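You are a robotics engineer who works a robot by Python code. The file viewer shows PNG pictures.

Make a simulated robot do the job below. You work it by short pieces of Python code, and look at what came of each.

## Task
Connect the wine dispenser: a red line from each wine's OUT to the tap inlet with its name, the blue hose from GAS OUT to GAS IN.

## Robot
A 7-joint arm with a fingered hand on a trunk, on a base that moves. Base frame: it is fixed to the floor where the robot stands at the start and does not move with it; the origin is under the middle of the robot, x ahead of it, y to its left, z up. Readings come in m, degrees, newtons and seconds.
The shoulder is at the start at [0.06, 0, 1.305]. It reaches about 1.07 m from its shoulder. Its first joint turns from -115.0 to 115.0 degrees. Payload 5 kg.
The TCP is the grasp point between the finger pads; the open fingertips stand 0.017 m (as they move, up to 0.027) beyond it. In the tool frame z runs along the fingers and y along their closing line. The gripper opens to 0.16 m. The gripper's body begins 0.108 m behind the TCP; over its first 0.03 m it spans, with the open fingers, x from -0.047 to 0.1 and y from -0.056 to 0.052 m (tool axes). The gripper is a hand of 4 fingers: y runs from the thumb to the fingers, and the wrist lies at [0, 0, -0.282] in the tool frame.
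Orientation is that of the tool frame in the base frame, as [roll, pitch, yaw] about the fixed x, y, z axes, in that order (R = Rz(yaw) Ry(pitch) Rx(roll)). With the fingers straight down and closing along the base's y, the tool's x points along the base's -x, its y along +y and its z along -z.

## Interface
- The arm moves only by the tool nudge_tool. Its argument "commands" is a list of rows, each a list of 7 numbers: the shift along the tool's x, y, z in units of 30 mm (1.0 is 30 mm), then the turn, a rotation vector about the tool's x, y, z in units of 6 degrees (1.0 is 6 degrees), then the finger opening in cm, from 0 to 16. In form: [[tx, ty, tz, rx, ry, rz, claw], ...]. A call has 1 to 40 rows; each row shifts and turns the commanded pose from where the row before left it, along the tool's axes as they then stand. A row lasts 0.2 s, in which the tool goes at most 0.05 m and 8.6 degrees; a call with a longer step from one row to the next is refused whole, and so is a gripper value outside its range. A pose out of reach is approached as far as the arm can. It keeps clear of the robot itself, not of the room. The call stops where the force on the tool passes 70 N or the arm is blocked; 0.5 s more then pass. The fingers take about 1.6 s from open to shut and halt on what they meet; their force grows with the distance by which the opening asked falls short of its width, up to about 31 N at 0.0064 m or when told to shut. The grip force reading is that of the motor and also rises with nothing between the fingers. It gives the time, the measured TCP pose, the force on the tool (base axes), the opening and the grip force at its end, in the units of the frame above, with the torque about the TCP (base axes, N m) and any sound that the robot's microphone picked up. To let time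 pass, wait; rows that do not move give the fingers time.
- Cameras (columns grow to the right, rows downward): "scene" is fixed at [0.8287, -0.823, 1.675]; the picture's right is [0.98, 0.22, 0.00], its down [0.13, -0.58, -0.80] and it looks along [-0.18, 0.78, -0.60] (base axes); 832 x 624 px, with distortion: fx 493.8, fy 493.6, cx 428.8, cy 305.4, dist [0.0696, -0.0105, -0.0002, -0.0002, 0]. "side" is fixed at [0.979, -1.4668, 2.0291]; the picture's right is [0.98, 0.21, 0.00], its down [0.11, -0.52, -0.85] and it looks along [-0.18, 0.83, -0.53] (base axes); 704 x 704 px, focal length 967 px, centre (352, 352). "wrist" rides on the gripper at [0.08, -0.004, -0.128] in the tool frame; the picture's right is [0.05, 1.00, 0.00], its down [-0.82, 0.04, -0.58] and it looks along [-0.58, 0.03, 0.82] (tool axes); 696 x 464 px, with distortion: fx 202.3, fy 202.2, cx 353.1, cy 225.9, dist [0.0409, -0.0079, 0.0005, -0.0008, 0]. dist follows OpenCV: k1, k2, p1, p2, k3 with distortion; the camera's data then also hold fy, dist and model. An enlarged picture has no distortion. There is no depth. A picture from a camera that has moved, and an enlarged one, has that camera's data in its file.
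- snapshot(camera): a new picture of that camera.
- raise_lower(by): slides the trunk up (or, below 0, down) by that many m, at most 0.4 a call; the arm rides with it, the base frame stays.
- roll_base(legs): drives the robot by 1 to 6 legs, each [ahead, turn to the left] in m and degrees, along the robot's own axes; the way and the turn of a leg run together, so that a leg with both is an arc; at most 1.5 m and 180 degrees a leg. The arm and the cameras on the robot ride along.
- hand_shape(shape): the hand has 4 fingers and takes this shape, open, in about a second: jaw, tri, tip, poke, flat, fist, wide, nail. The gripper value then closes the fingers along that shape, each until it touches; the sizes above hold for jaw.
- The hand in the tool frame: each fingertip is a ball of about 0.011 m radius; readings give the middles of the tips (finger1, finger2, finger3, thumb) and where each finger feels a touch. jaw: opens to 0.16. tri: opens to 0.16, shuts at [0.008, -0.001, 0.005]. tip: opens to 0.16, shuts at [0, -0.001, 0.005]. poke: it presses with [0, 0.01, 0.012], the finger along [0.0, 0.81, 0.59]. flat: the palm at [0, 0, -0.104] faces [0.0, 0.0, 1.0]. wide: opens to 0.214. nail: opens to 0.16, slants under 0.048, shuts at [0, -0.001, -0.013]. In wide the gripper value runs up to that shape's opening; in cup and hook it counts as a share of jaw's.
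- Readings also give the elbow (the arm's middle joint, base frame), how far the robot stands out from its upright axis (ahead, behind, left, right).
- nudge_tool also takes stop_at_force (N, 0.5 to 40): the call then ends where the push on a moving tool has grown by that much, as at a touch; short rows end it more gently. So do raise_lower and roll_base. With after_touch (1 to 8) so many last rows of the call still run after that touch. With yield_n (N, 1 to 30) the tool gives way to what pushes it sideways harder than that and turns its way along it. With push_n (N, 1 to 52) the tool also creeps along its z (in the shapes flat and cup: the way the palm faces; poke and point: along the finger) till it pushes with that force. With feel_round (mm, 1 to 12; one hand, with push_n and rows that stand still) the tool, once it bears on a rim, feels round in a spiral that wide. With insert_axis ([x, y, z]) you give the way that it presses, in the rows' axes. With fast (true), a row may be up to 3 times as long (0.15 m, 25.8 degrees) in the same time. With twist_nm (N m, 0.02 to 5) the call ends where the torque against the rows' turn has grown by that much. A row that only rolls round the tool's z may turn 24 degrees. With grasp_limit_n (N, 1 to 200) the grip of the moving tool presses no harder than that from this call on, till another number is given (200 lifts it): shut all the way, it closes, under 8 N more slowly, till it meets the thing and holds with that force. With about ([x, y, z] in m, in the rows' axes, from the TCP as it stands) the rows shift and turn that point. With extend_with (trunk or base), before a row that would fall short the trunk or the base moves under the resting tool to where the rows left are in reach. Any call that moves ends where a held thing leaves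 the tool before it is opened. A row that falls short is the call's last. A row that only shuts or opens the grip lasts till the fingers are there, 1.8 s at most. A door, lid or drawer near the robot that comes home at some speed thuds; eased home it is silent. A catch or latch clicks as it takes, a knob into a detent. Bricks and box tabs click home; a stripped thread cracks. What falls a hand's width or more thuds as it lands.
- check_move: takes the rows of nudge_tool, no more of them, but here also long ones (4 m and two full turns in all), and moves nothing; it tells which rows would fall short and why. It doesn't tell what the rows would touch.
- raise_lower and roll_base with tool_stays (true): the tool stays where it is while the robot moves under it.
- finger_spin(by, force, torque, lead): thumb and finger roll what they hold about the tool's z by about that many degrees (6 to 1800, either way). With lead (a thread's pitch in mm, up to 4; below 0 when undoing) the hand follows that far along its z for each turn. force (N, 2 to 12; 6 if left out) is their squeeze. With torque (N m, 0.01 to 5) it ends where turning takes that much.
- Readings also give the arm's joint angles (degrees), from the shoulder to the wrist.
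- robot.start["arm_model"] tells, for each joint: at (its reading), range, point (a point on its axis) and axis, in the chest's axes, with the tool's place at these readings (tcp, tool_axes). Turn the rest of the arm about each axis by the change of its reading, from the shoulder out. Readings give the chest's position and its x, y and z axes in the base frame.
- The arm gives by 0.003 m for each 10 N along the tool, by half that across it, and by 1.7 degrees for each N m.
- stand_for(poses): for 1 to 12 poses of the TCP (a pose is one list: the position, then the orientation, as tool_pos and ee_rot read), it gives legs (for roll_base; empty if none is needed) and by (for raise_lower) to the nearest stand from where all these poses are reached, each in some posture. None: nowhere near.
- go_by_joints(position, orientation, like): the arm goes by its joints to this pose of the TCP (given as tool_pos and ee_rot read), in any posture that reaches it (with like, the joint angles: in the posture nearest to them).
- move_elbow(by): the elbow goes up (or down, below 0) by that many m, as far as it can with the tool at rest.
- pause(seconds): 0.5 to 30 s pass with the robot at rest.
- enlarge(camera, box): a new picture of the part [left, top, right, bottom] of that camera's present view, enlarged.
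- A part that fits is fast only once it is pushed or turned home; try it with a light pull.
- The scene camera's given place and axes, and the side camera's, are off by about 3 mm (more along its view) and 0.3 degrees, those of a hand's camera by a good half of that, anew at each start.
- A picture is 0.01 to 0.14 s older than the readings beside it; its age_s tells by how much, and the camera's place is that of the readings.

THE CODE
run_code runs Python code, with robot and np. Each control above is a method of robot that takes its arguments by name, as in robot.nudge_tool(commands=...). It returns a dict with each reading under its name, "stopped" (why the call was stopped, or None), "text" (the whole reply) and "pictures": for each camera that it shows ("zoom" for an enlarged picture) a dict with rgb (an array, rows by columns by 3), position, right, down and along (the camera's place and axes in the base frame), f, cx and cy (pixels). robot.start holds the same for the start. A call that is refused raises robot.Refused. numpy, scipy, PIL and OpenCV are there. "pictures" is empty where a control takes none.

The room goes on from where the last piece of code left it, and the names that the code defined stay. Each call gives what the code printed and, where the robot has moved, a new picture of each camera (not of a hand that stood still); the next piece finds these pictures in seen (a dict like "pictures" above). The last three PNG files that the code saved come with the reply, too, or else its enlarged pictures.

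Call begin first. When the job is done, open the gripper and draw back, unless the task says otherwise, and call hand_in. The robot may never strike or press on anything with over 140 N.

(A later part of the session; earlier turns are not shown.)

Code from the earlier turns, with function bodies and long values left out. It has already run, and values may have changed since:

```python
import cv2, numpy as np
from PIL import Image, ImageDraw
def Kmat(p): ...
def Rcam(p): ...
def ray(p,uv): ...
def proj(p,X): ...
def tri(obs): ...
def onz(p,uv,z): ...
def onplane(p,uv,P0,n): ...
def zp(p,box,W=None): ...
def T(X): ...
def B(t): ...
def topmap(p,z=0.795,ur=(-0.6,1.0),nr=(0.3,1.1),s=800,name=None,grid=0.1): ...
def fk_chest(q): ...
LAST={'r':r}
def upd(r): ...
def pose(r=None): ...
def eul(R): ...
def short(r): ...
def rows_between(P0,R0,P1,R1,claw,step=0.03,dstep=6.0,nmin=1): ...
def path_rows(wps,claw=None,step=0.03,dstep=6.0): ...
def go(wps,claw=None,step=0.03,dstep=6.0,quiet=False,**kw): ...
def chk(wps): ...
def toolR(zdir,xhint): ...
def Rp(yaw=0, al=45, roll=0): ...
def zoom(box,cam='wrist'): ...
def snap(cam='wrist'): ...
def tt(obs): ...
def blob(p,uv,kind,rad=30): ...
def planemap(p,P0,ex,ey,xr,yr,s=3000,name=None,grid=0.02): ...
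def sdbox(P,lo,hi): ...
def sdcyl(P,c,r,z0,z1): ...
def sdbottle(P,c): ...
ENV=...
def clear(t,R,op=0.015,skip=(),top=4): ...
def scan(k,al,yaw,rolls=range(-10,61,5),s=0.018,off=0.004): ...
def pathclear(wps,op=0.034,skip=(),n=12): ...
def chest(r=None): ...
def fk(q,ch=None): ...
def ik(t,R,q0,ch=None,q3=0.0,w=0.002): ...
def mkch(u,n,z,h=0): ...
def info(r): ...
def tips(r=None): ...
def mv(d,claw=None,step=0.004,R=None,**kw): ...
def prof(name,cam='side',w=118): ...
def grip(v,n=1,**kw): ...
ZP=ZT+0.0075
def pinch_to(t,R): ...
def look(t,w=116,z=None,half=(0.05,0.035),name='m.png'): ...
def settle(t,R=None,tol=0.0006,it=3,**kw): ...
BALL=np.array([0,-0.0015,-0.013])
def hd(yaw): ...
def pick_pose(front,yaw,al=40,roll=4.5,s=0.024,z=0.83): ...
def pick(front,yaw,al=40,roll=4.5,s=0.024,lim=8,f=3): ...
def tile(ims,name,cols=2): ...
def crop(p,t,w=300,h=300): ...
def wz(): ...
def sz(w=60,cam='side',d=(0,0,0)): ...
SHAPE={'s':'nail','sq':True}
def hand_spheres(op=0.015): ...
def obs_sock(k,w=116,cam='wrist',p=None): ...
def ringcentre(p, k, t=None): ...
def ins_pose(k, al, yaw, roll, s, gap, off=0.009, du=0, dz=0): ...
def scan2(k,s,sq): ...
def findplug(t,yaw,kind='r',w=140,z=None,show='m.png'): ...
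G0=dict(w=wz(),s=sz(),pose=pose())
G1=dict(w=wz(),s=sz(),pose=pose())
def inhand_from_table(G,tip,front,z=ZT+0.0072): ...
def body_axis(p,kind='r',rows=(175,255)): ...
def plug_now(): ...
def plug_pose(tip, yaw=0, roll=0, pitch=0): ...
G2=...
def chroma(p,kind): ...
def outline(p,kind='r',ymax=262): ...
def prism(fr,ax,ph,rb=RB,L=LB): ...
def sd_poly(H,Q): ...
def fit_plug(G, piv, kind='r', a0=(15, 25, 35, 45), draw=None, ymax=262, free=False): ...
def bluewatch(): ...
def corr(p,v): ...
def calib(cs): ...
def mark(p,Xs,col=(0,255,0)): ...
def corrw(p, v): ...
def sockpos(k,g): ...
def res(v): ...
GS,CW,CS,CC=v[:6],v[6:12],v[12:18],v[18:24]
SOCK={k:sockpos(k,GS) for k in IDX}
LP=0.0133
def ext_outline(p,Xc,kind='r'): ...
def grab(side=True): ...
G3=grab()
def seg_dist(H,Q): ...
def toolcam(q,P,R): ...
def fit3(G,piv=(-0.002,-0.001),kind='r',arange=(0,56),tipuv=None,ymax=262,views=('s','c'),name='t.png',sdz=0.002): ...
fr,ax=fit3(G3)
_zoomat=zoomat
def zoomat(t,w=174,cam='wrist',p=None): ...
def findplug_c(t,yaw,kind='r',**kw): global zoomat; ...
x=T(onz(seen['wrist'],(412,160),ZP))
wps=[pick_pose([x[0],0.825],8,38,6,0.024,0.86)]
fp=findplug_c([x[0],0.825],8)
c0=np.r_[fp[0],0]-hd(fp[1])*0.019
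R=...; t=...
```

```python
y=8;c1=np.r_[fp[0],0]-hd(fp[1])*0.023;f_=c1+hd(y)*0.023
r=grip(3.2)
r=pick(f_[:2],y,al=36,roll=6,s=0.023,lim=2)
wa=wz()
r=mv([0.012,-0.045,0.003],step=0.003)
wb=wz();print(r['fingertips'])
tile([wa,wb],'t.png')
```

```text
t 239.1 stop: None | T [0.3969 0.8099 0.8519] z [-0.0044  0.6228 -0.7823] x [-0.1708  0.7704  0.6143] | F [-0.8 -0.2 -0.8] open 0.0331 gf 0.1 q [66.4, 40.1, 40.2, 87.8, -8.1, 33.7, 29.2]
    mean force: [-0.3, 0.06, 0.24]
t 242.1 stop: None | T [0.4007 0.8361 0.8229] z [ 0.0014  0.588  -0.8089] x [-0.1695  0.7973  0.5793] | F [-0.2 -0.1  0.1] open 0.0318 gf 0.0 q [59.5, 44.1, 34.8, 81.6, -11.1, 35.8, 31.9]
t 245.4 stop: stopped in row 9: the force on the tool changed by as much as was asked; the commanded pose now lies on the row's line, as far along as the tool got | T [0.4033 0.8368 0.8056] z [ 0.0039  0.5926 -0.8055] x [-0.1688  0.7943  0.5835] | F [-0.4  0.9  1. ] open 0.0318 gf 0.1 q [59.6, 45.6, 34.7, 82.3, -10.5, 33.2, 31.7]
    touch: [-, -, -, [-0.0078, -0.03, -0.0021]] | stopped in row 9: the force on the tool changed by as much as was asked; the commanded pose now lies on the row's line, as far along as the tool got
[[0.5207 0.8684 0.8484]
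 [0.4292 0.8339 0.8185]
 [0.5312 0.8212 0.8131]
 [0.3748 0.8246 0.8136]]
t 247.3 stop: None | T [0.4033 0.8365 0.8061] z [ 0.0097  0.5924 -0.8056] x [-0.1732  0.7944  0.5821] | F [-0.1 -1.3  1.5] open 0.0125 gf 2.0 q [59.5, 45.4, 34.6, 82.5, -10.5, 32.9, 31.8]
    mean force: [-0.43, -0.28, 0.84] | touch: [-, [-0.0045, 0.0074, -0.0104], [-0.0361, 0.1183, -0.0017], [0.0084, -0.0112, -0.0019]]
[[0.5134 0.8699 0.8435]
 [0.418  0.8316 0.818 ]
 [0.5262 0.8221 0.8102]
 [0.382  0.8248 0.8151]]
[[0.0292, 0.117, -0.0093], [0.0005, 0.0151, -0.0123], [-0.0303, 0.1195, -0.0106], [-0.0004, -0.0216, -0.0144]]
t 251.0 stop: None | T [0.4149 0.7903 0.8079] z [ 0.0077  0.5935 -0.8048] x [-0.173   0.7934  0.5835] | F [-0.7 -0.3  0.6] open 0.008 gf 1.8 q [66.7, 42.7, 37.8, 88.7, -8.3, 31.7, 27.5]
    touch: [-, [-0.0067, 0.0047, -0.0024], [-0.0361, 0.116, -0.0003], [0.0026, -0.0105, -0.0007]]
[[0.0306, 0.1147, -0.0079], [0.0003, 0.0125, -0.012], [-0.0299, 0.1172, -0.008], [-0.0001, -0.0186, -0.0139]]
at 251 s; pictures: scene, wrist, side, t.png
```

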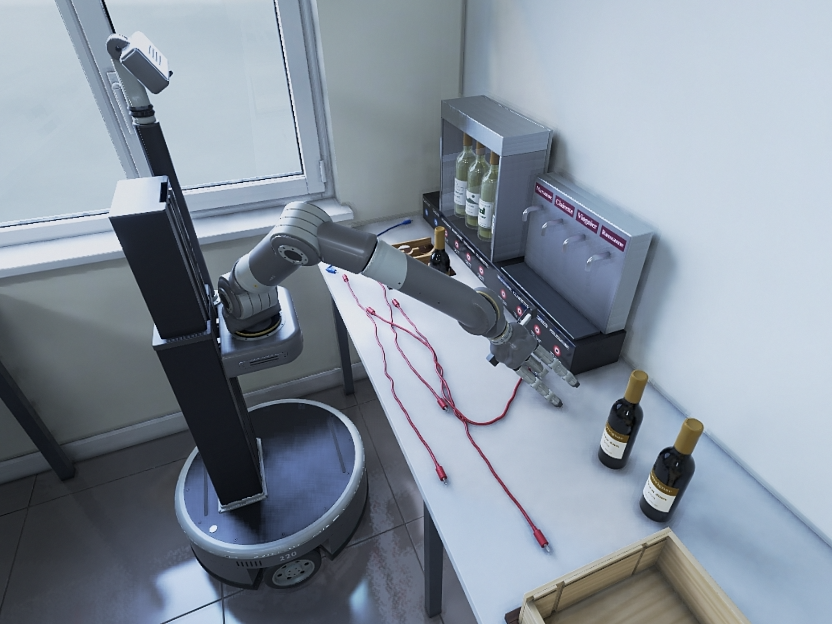

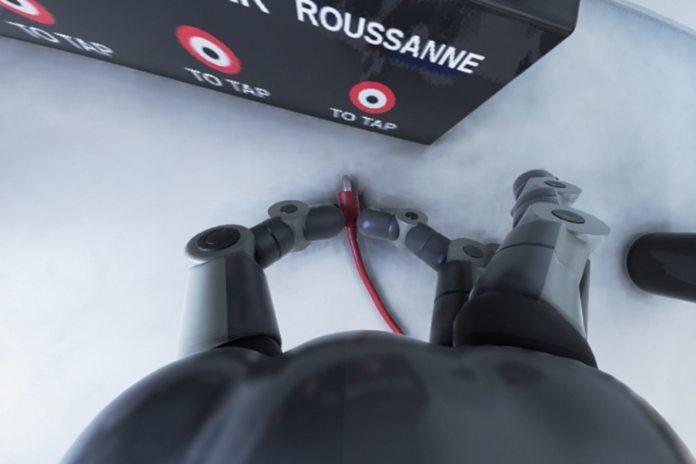

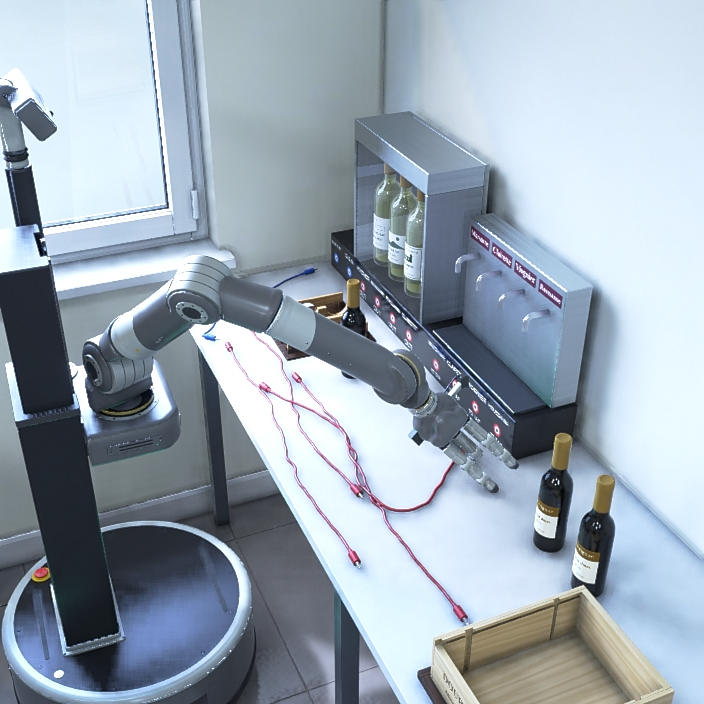

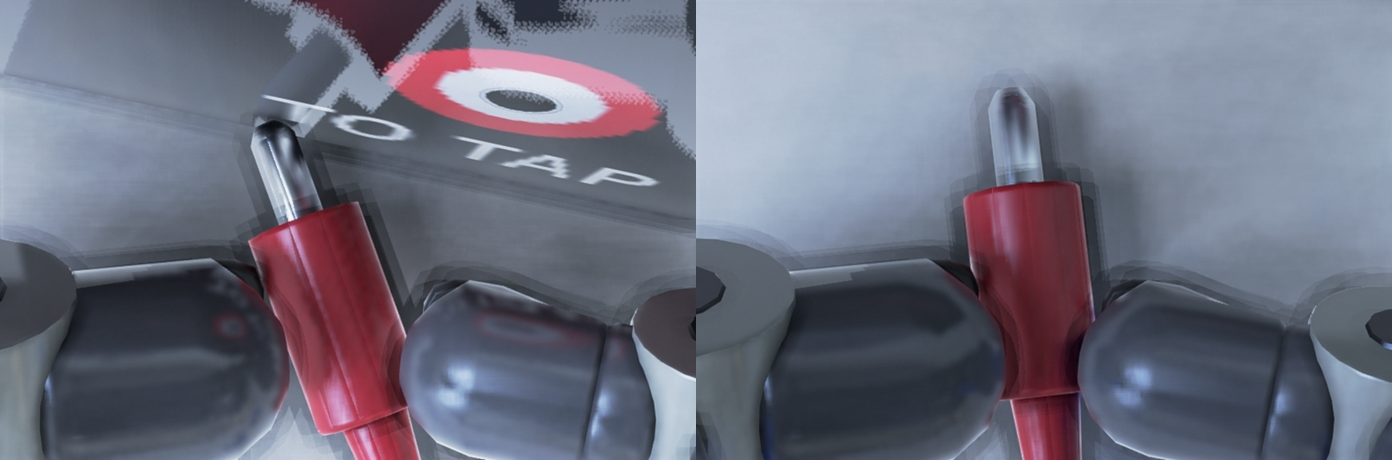

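```python
r=grip(0,3,grasp_limit_n=4)
G=grab(False);fr,ax=fit3(G,name=None,arange=(25,50));TIP=fr+ax*LP;AX=ax;print(plug_now())
r=mv([0,0,0.01],step=0.002)
if not r['stopped']:
    R1=Rp(-3,37,14)
    r=go([(np.array([0.37,0.785,0.84])-T(R1@BALL),Rp(3,37,10)),(np.array([0.32,0.79,0.843])-T(R1@BALL),R1)],step=0.008,dstep=3)
    print(r['fingertips'])
    G=grab();fr,ax=fit3(G);TIP=fr+ax*LP;AX=ax;print(plug_now())
```

```text
t 252.3 stop: None | T [0.4149 0.7903 0.8081] z [ 0.0077  0.5935 -0.8048] x [-0.173   0.7934  0.5835] | F [1.1 0.5 1.4] open 0.0068 gf 3.5 q [66.6, 42.6, 37.7, 88.7, -8.3, 31.6, 27.6]
    mean force: [0.77, 0.01, 0.93] | touch: [-, [-0.0051, 0.0056, -0.0013], [-0.0356, 0.115, 0.0], [-0.0018, -0.0101, -0.0009]]
alpha 35.3 yaw -5.5 y0 -1.58 d 20.39 dz -1.10 cost 11.2 others [(35, 11), (35, 11), (35, 11), (35, 11), (35, 11), (35, 11), (22, 25)]
(array([0.4059, 0.8205, 0.8087]), array([-0.23  ,  0.9732,  0.0008]))
t 253.8 stop: None | T [0.4153 0.79   0.8181] z [ 0.0034  0.5953 -0.8035] x [-0.1684  0.7923  0.5864] | F [ 0.2 -0.1 -0.2] open 0.0065 gf 3.9 q [66.7, 42.1, 37.8, 88.1, -8.3, 33.0, 27.3]
    touch: [-, [-0.0054, 0.0054, -0.0019], -, [-0.0006, -0.0106, -0.0005]]
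t 256.9 stop: None | T [0.3251 0.7992 0.8326] z [ 0.22    0.59   -0.7769] x [-0.1119  0.8064  0.5807] | F [ 0.5 -0.5  0.5] open 0.0064 gf 4.0 q [40.6, 26.1, 15.5, 105.6, -5.9, 12.1, 56.8]
    touch: [-, [-0.006, 0.0053, -0.0022], -, [-0.0021, -0.0101, -0.0011]]
[[0.0296, 0.1081, -0.0023], [-0.0003, 0.0119, -0.0121], [-0.0304, 0.1139, -0.0061], [0.0002, -0.0177, -0.0134]]
alpha 15.6 yaw -2.5 y0 -2.37 d 17.07 dz 4.12 cost 32.0 others [(16, 32), (16, 32), (16, 34), (16, 34), (20, 45), (17, 48), (21, 50)]
(array([0.321 , 0.8264, 0.838 ]), array([-0.0912,  0.9361,  0.3398]))
at 257 s; pictures: scene, wrist, side, t.png
```

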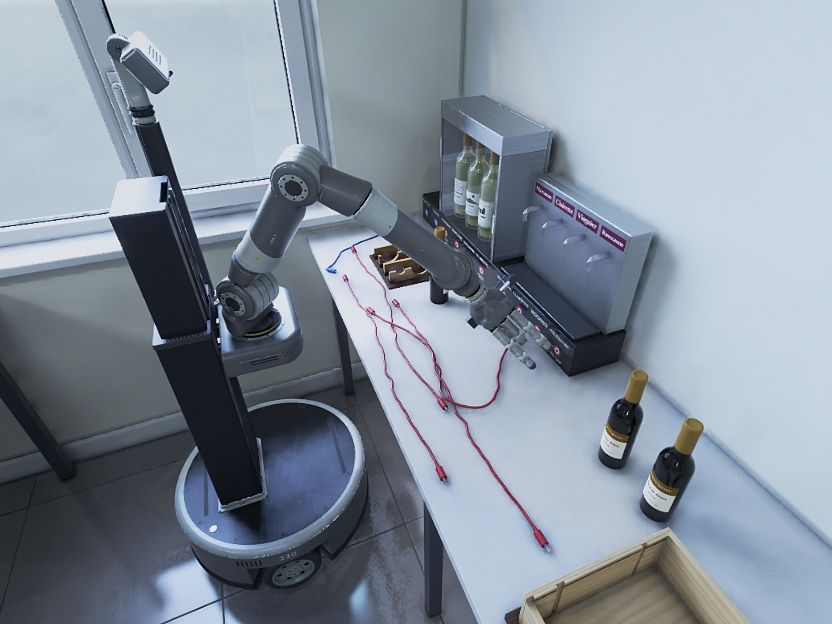

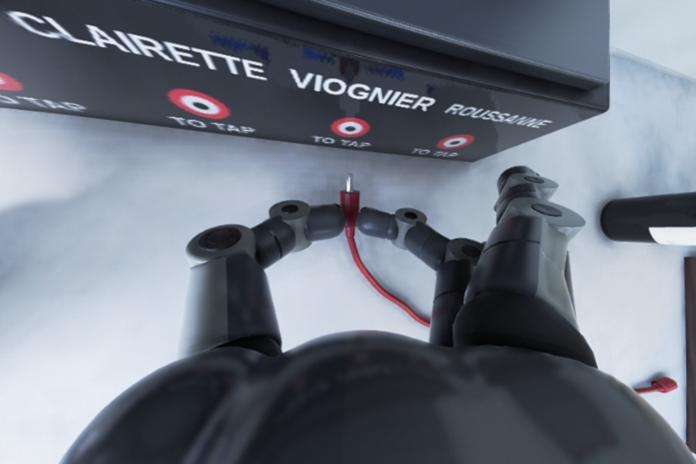

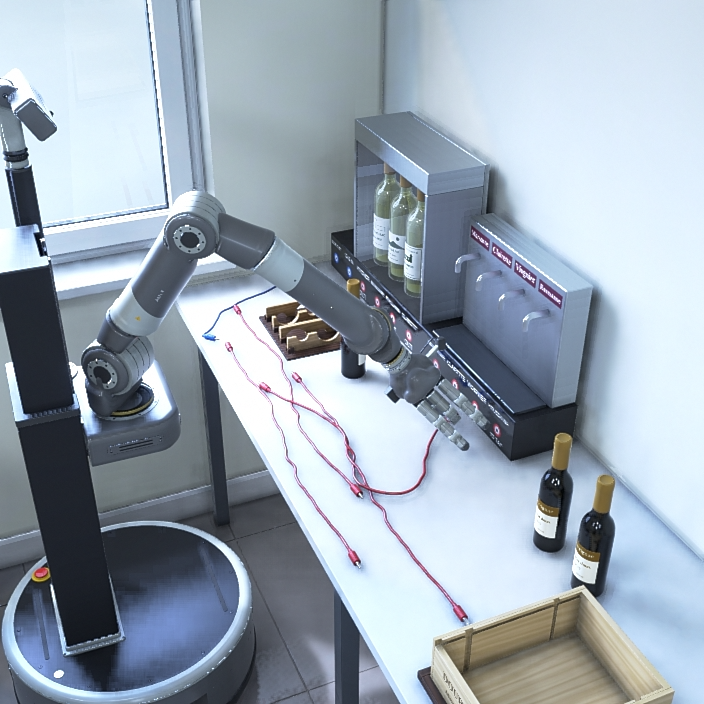

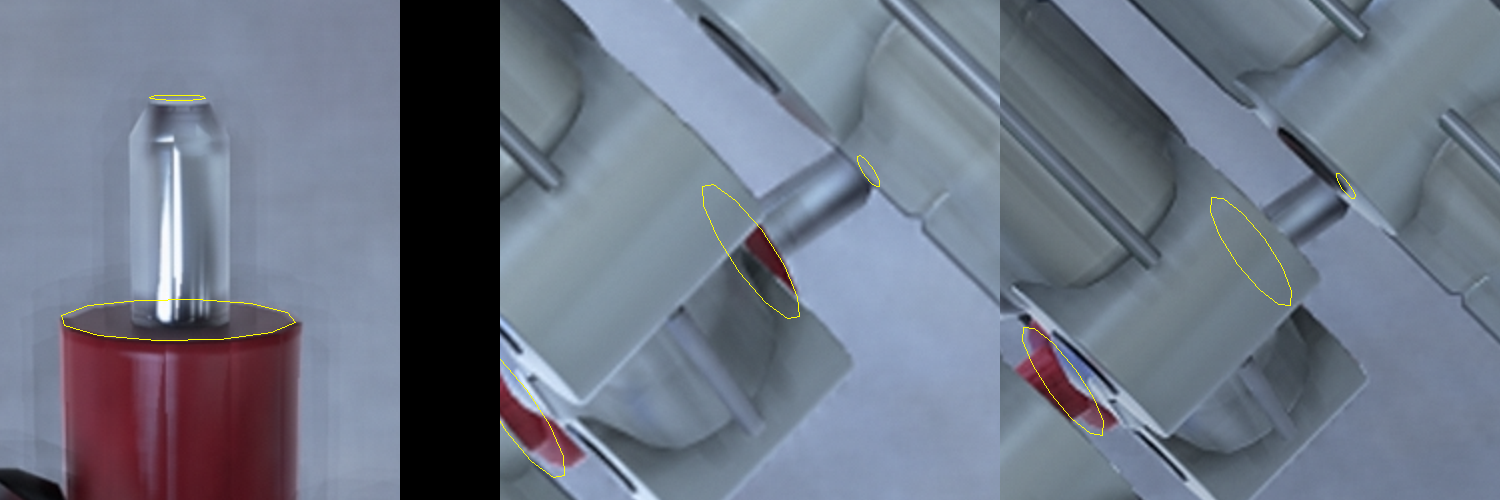

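```python
def sidefront():
    t=tips();return t[0][1]+0.011
def tip_to(tip,R,**kw):
    t=np.array(tip)-T(R@TIP);r=go([(t,R)],step=0.004,dstep=2,quiet=True,**kw)
    if not r['stopped']: r=settle(t,R,tol=0.0004,**kw)
    return r
def check(k,kind='r',piv=(-0.002,-0.001),**kw):
    global TIP,AX,G
    G=grab();fr,ax=fit3(G,piv,kind,**kw);TIP=fr+ax*LP;AX=ax;tp,a=plug_now()
    print('tip',tp,'minus socket (mm)',((tp-SOCK[k])*1000).round(1),'heading %.1f pitch %.1f'%(np.degrees(np.arctan2(-a[0],a[1])),np.degrees(np.arcsin(a[2]))),'side finger n %.4f'%sidefront())
    return tp,a
def sockview(k,name='v.png',extra=True):
    P,R=pose();S_=B(SOCK[k]);Xs=[S_,P+R@TIP]
    pw=corrw(zoomat(SOCK[k]+[0,-0.008,0],116),CW);ims=[mark(pw,Xs).crop((100,0,600,460))]
    if extra:
        for cam,C in (('side',CS),('scene',CC)):
            q=corr(zoomat(SOCK[k]+[0,-0.01,0],60 if cam=='side' else 70,cam),C);c=proj(q,B(SOCK[k]+[0,-0.012,0]))
            ims.append(mark(q,Xs).crop((int(c[0]-125),int(c[1]-115),int(c[0]+125),int(c[1]+115))).resize((500,460),Image.BICUBIC))
    tile(ims,name,len(ims));return pw
R1=Rp(-11,34,14)
r=tip_to([0.3217,0.840,0.8355],R1)
tp,a=check('VT')
r=tip_to(SOCK['VT']+[0,-0.004,-0.001],R1)
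tp,a=check('VT');sockview('VT');
```

```text
t 261.6 stop: stopped in row 4: the held thing left the tool; the commanded pose is now the measured one | T [0.3213 0.8038 0.8325] z [ 0.2641  0.5572 -0.7873] x [-0.0474  0.8228  0.5664] | F [ 1.   0.2 -0.1] open 0.0 gf 3.7 q [29.7, 25.9, 5.0, 104.2, -7.5, 13.8, 64.8]
    stopped in row 4: the held thing left the tool; the commanded pose is now the measured one
alpha 42.5 yaw -40.9 y0 20.69 d 46.01 dz -1.44 cost 2878.1 others [(43, 2878), (42, 2878), (39, 2880), (40, 2881), (31, 2892), (30, 2899), (30, 2917)]
tip [0.3097 0.8474 0.824 ] minus socket (mm) [-12.  -10.6 -13.2] heading 32.6 pitch -14.2 side finger n 0.8182
t 264.7 stop: None | T [0.3294 0.8088 0.8464] z [ 0.3093  0.5088 -0.8034] x [0.0249 0.8402 0.5417] | F [ 0.1 -0.7 -0.4] open 0.0 gf 3.8 q [21.2, 26.1, -3.8, 100.7, -10.8, 19.6, 71.3]
alpha 21.8 yaw 34.9 y0 -6.58 d 23.24 dz 1.60 cost 142.6 others [(22, 144), (22, 144), (22, 144), (22, 145), (22, 145), (22, 145), (22, 147)]
tip [0.3473 0.8331 0.8543] minus socket (mm) [ 25.5 -24.9  17. ] heading -43.7 pitch 18.0 side finger n 0.8250
at 265 s; pictures: scene, wrist, side, t.png, v.png
```

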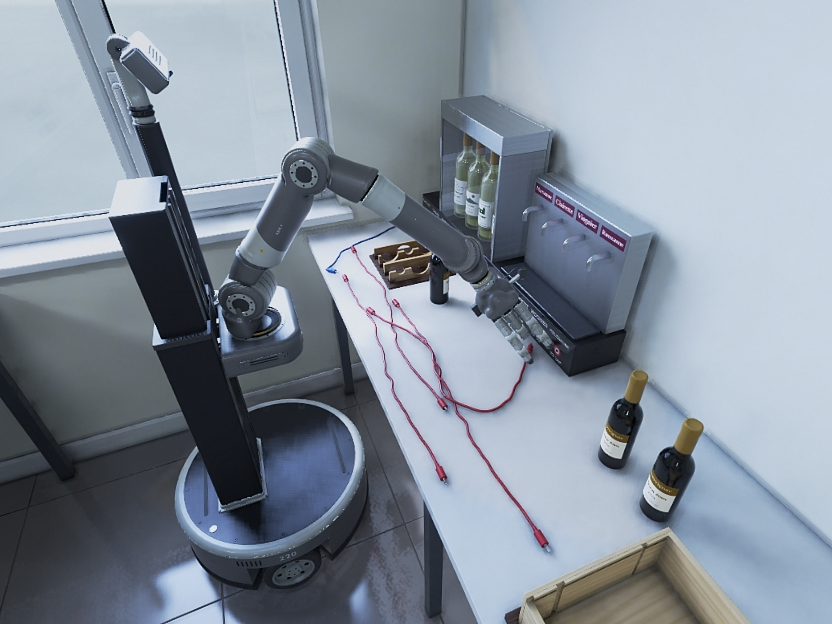

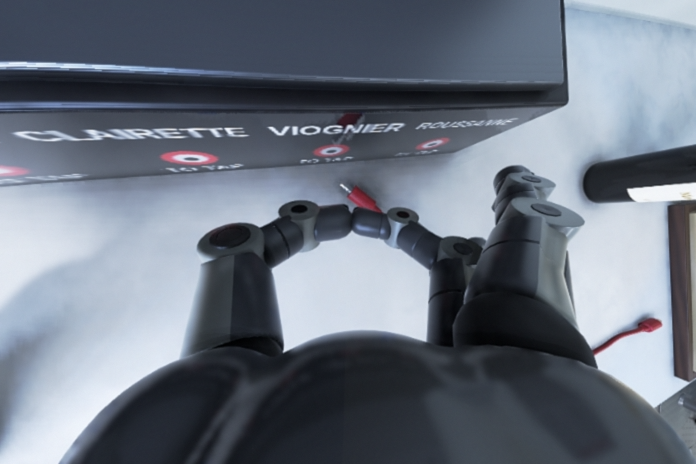

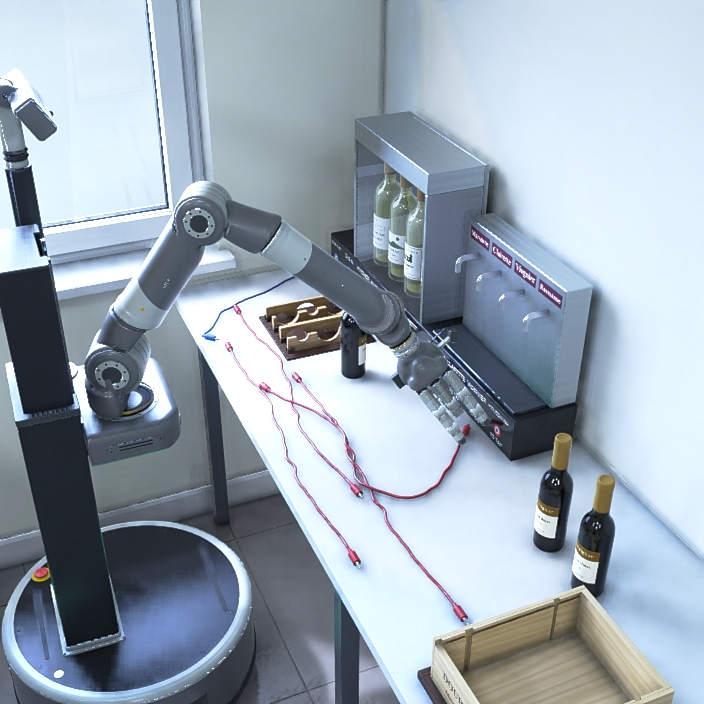

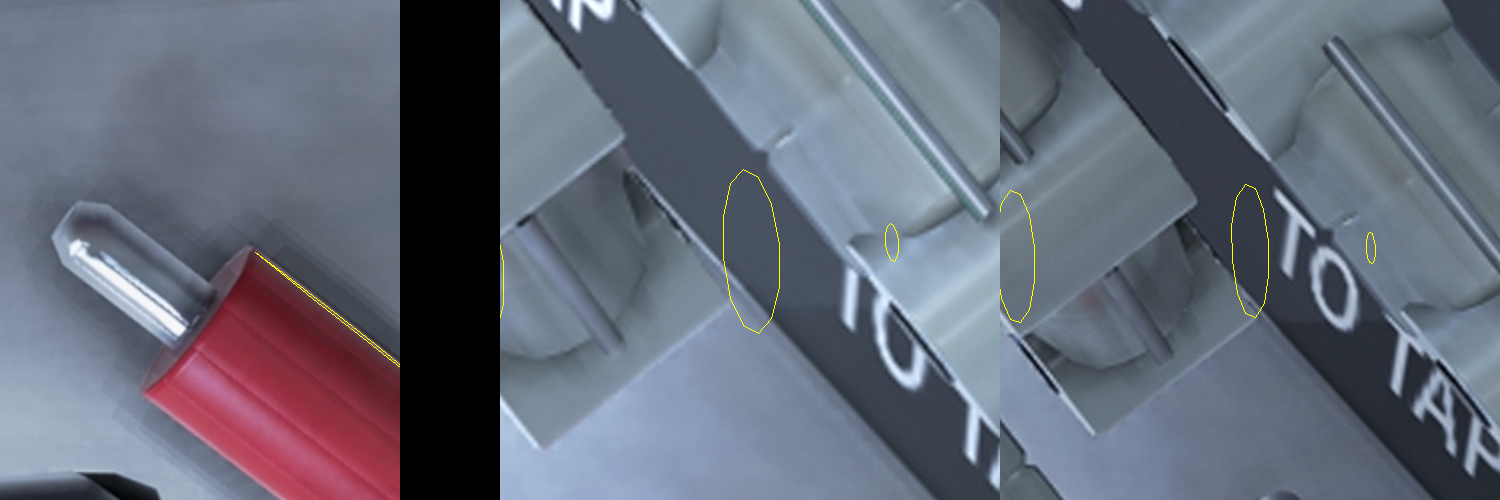

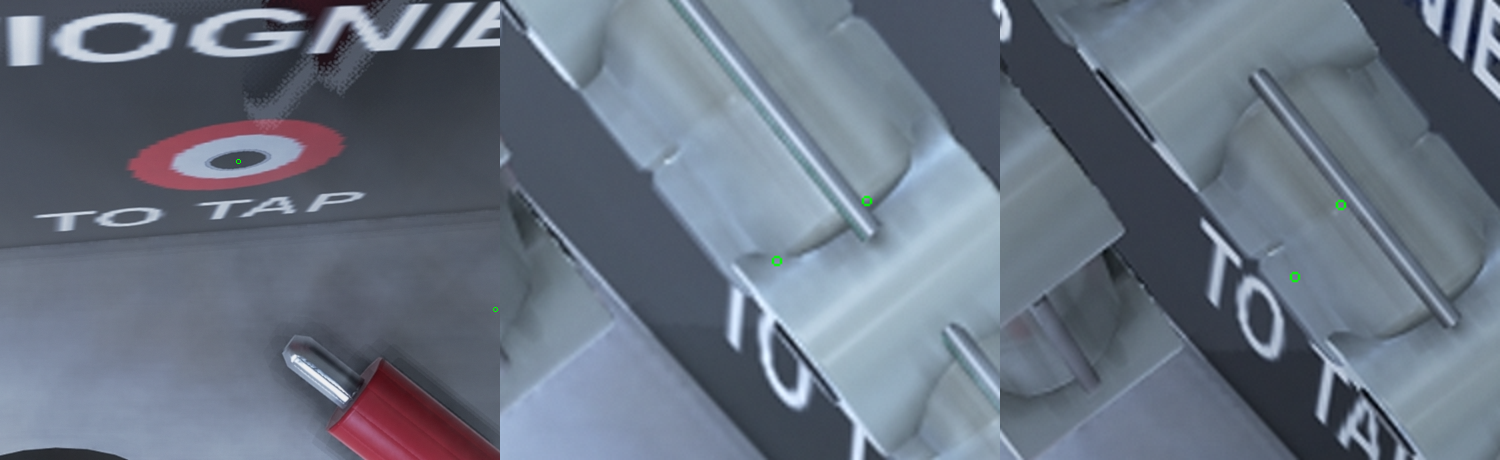

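```python
r=upd(robot.pause(seconds=0.5))
p=snap();P,R=pose()
MOUNT_R=R.T@Rcam(p).T;MOUNT_P=R.T@(p['position']-P);print(MOUNT_P,MOUNT_R)
def pose_of(p):
    R=Rcam(p).T@MOUNT_R.T;return p['position']-R@MOUNT_P,R
for nm,g in (('G0',G0),('G1',G1),('G2',G2),('G3',G3)):
    print(nm,((pose_of(g['w'])[0]-g['pose'][0])*1000).round(1))
def grab(side=True):
    w=wz();P,R=pose_of(w);tp=T(P+R@np.array([0.02,0,0.008]))
    G=dict(w=w,pose=(P,R))
    if side: G['s']=corr(zoomat(tp,60,'side'),CS);G['c']=corr(zoomat(tp,70,'scene'),CC)
    return G
class Lost(Exception): pass
def held():
    r=LAST['r']
    if r['opening']<0.0012 or (r['stopped'] and 'left the tool' in r['stopped']): raise Lost('plug not held')
r=grip(4.2)
r=go([(np.array([0.35,0.795,0.87])-T(Rp(8,36,6)@BALL),Rp(8,36,6))],step=0.01)
fp=findplug_c([0.35,0.82],50)
topmap(corr(zoom([330,400,530,600],'side'),CS),z=0.802,ur=(0.15,0.8),nr=(0.42,0.9),s=1000,name='m2.png',grid=0.05);
```

```text
[ 0.0813 -0.0048 -0.129 ] [[ 0.0512 -0.8153 -0.5768]
 [ 0.9987  0.0414  0.0301]
 [-0.0006 -0.5776  0.8163]]
G0 [-0.9 -1.2 -0.6]
G1 [-0.8 -0.1 -2.7]
G2 [-1.1 -0.1 -1.7]
G3 [ 1.1 -0.8  0.5]
t 266.4 stop: None | T [0.3295 0.8089 0.8461] z [ 0.3093  0.5088 -0.8034] x [0.0249 0.8402 0.5417] | F [0.3 0.5 0.4] open 0.0408 gf 0.0 q [21.2, 26.1, -3.8, 100.7, -10.8, 19.6, 71.3]
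    mean force: [-0.02, -0.04, 0.15]
t 267.7 stop: None | T [0.3503 0.8025 0.8613] z [-0.0008  0.5942 -0.8043] x [-0.1769  0.7915  0.585 ] | F [-0.5 -0.   0.1] open 0.0411 gf 0.0 q [55.5, 31.6, 27.2, 93.3, 6.4, 33.6, 22.8]
plug front [0.341 0.83 ] yaw 46.1 len 25.8 width 14.2
at 268 s; pictures: scene, wrist, side, m.png, m2.png
```

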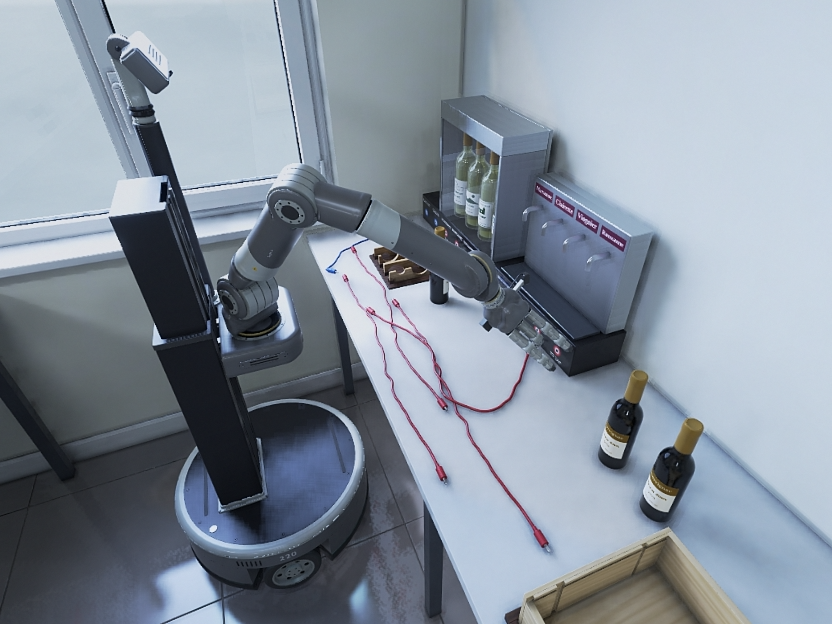

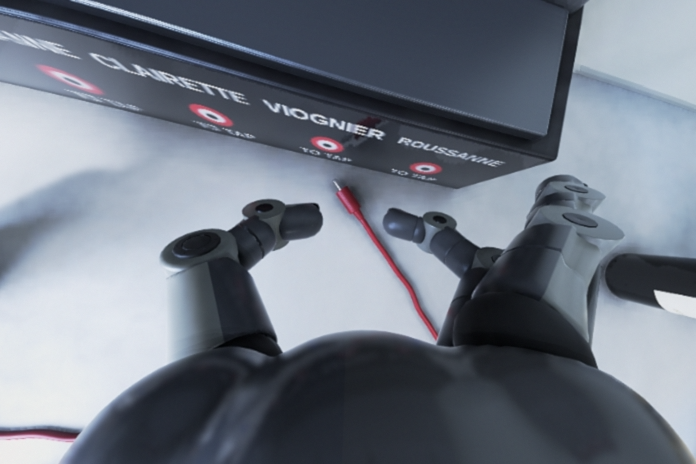

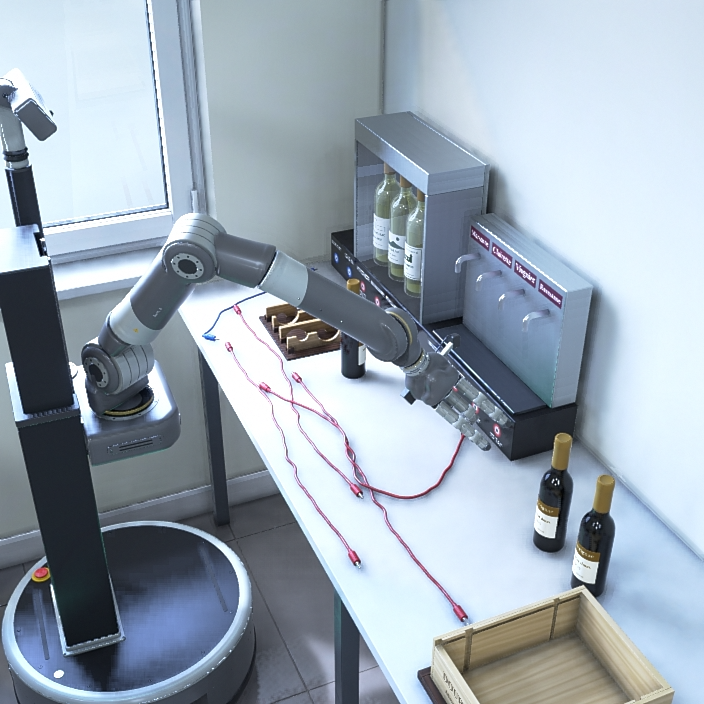

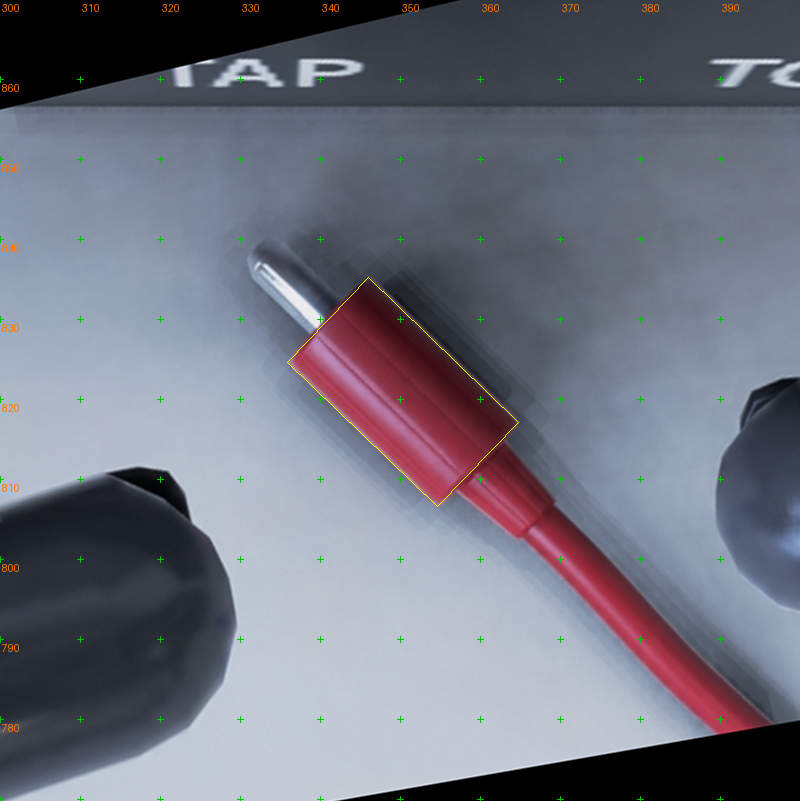

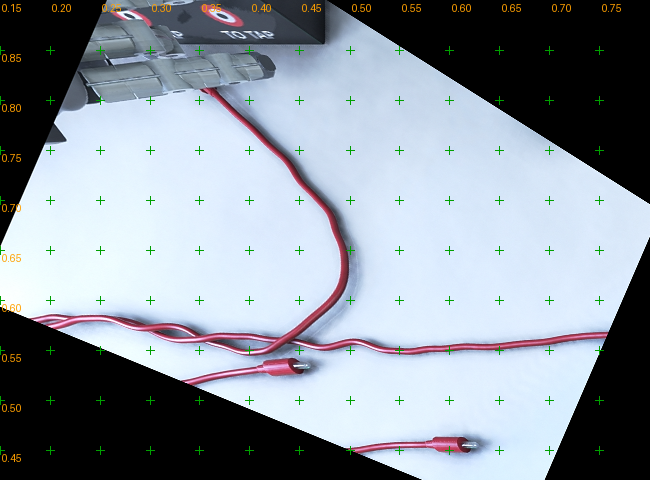

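```python
MS=[]
def mount_sample():
    p=snap();P,R=pose();MS.append(R.T@(p['position']-P))
r=grip(3.0)
y=5;f_=np.array([0.3655,0.798,0])+hd(y)*0.02
r=pick(f_[:2],y,al=36,roll=5.5,s=0.02,lim=3.5);mount_sample()
wa=wz()
R1=Rp(12,36,5.5);P,R=pose()
r=go([(T(P)+[0.03,-0.04,0.002],R1)],step=0.005);mount_sample()
wb=wz();tile([wa,wb],'t.png')
```

```text
t 268.9 stop: None | T [0.3508 0.8023 0.8608] z [-0.0008  0.5946 -0.804 ] x [-0.167   0.7926  0.5864] | F [ 0.5  0.7 -0.1] open 0.03 gf 0.1 q [55.7, 31.7, 27.3, 93.3, 6.7, 33.5, 22.9]
    mean force: [0.28, 0.18, 0.2]
t 270.2 stop: None | T [0.3668 0.806  0.8245] z [ 0.0223  0.5921 -0.8055] x [-0.1297  0.8006  0.585 ] | F [ 0.6 -0.7  0.3] open 0.03 gf 0.0 q [54.6, 35.3, 25.5, 93.1, 7.8, 29.0, 24.7]
t 274.1 stop: stopped in row 11: the force on the tool changed by as much as was asked; the commanded pose now lies on the row's line, as far along as the tool got | T [0.3676 0.8067 0.8051] z [ 0.0275  0.5919 -0.8055] x [-0.1227  0.8017  0.585 ] | F [-0.5 -0.7  2.1] open 0.029 gf 0.2 q [54.4, 36.9, 25.3, 93.6, 8.6, 26.5, 24.9]
    touch: [-, -, -, [-0.0082, -0.0298, -0.0025]] | stopped in row 11: the force on the tool changed by as much as was asked; the commanded pose now lies on the row's line, as far along as the tool got
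[[0.4885 0.8324 0.846 ]
 [0.3918 0.8022 0.8152]
 [0.4952 0.7845 0.8118]
 [0.3402 0.7962 0.8141]]
t 276.4 stop: None | T [0.3711 0.8065 0.807 ] z [ 0.043   0.5939 -0.8034] x [-0.1297  0.8006  0.585 ] | F [ 1.5 -0.6  4.1] open 0.0001 gf 3.5 q [53.8, 36.4, 24.7, 94.0, 8.4, 25.6, 25.4]
    mean force: [0.03, -0.35, 1.58] | touch: [-, [0.0027, -0.002, -0.0019], [-0.0351, 0.116, -0.0011], [0.0027, -0.01, -0.0022]]
[[0.4756 0.8377 0.8388]
 [0.3752 0.799  0.8176]
 [0.4905 0.7869 0.8087]
 [0.3527 0.7967 0.8158]]
[[0.03, 0.1095, -0.0026], [-0.0004, 0.0046, -0.0128], [-0.0302, 0.1169, -0.0079], [-0.0003, -0.018, -0.0137]]
t 278.9 stop: None | T [0.3972 0.767  0.8108] z [-0.0423  0.5923 -0.8046] x [-0.2415  0.7753  0.5835] | F [-2.5  1.7  6. ] open 0.0001 gf 3.3 q [65.2, 38.4, 32.1, 93.0, 6.9, 33.5, 9.6]
    touch: [-, [0.0025, -0.0027, -0.0035], [-0.0352, 0.112, 0.0024], [0.0028, -0.0091, -0.0018]]
at 279 s; pictures: scene, wrist, side, t.png
```

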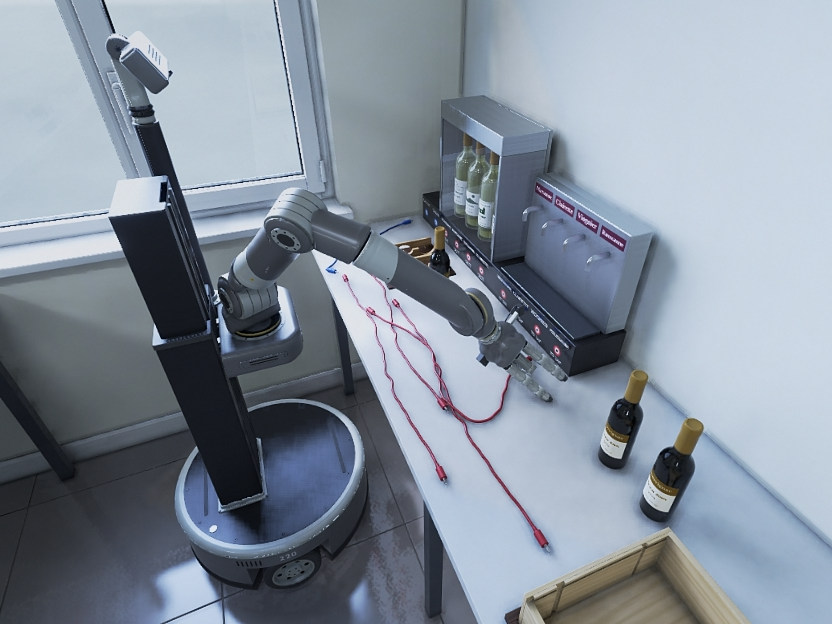

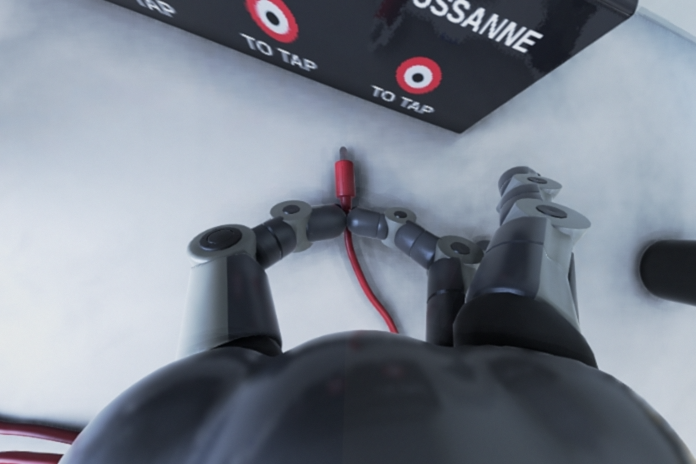

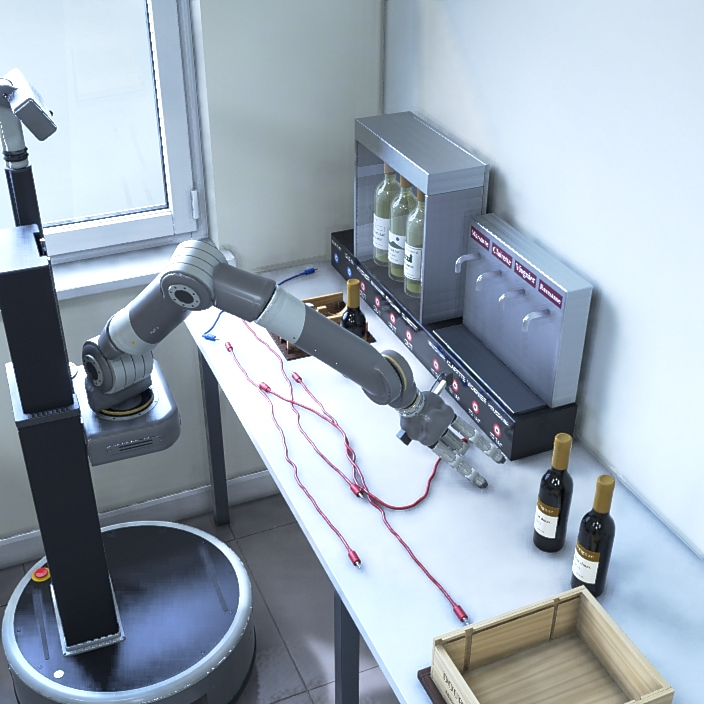

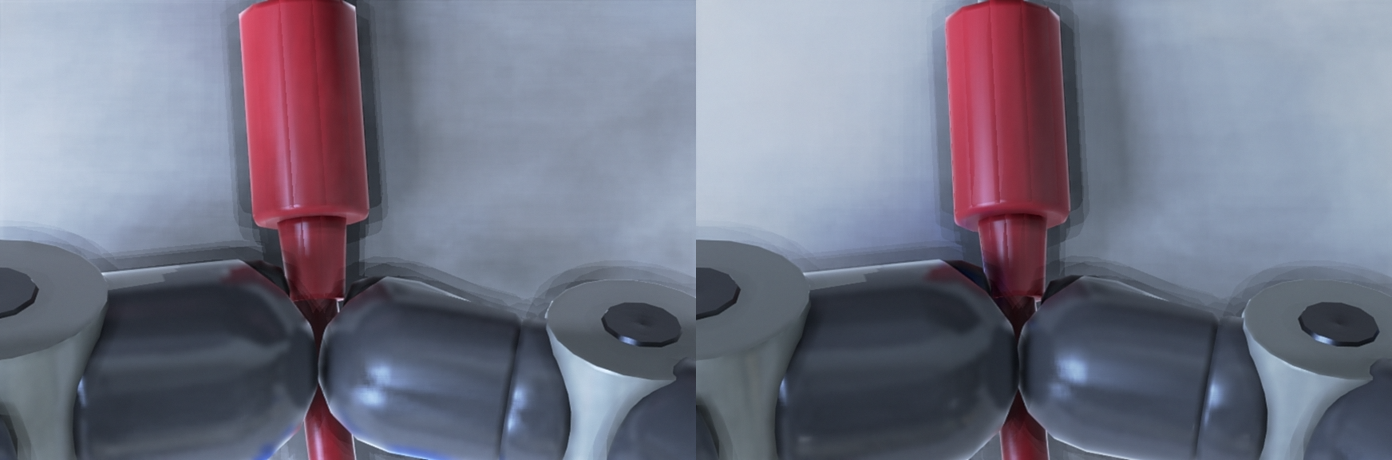

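```python
WBOX=[293,135,409,212]
def held():
    r=LAST['r'];t=[l for l in r['text'].split('\n') if l.startswith('touch')]
    if (r['stopped'] and 'left the tool' in r['stopped']): raise Lost('plug left')
    p=wz();c=chroma(p,KIND['k'])
    if (c[190:330,255:430]>0.2).mean()<0.3: raise Lost('plug not seen')
KIND={'k':'r'}
import inspect
r=mv([0,0,0.012],step=0.003);held()
r=grip(0,3,grasp_limit_n=12);print(r['fingertips'])
r=mv([0,0,0.016],step=0.004);held();mount_sample()
r=upd(robot.pause(seconds=2));short(r)
G=grab()
tile([G['w'],Image.fromarray(G['s']['rgb']).crop((0,120,696,584))],'t.png')
```

```text
t 280.4 stop: None | T [0.3991 0.7652 0.8175] z [-0.0586  0.5898 -0.8055] x [-0.2233  0.7787  0.5864] | F [-0.1 -0.3 -1.1] open 0.0001 gf 3.0 q [65.4, 38.0, 32.0, 92.0, 6.9, 35.9, 9.8]
    touch: [-, [0.0027, -0.0033, -0.0039], -, [0.0033, -0.0079, -0.0022]]
t 281.5 stop: None | T [0.3989 0.7653 0.8175] z [-0.0586  0.5898 -0.8055] x [-0.2233  0.7787  0.5864] | F [ 0.3  0.5 -0.2] open 0.0001 gf 5.2 q [65.4, 38.0, 32.0, 92.0, 6.9, 35.9, 9.7]
    mean force: [0.2, 0.15, -0.29] | touch: [-, [0.003, -0.0019, -0.0016], -, [0.0025, -0.0085, -0.0007]]
[[0.0299, 0.1001, 0.0024], [0.0003, 0.0052, -0.0109], [-0.0295, 0.1074, -0.0001], [0.0001, -0.0168, -0.0137]]
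t 282.8 stop: None | T [0.3996 0.7665 0.8349] z [-0.0586  0.5898 -0.8055] x [-0.2233  0.7787  0.5864] | F [ 0.5 -0.3 -0.3] open 0.0001 gf 5.0 q [65.2, 36.6, 31.7, 91.3, 6.5, 38.1, 10.0]
    touch: [-, [0.0038, -0.0025, -0.001], -, [0.0037, -0.0081, -0.0014]]
t 284.8 stop: None | T [0.3996 0.7667 0.8347] z [-0.0586  0.5898 -0.8055] x [-0.2233  0.7787  0.5864] | F [-0.   0.5 -0.2] open 0.0001 gf 4.6 q [65.2, 36.7, 31.7, 91.2, 6.5, 38.0, 9.9]
    mean force: [0.18, 0.07, -0.08] | touch: [-, [0.0024, -0.0017, -0.0005], -, [0.0032, -0.009, -0.0011]]
at 285 s; pictures: scene, wrist, side, t.png
```

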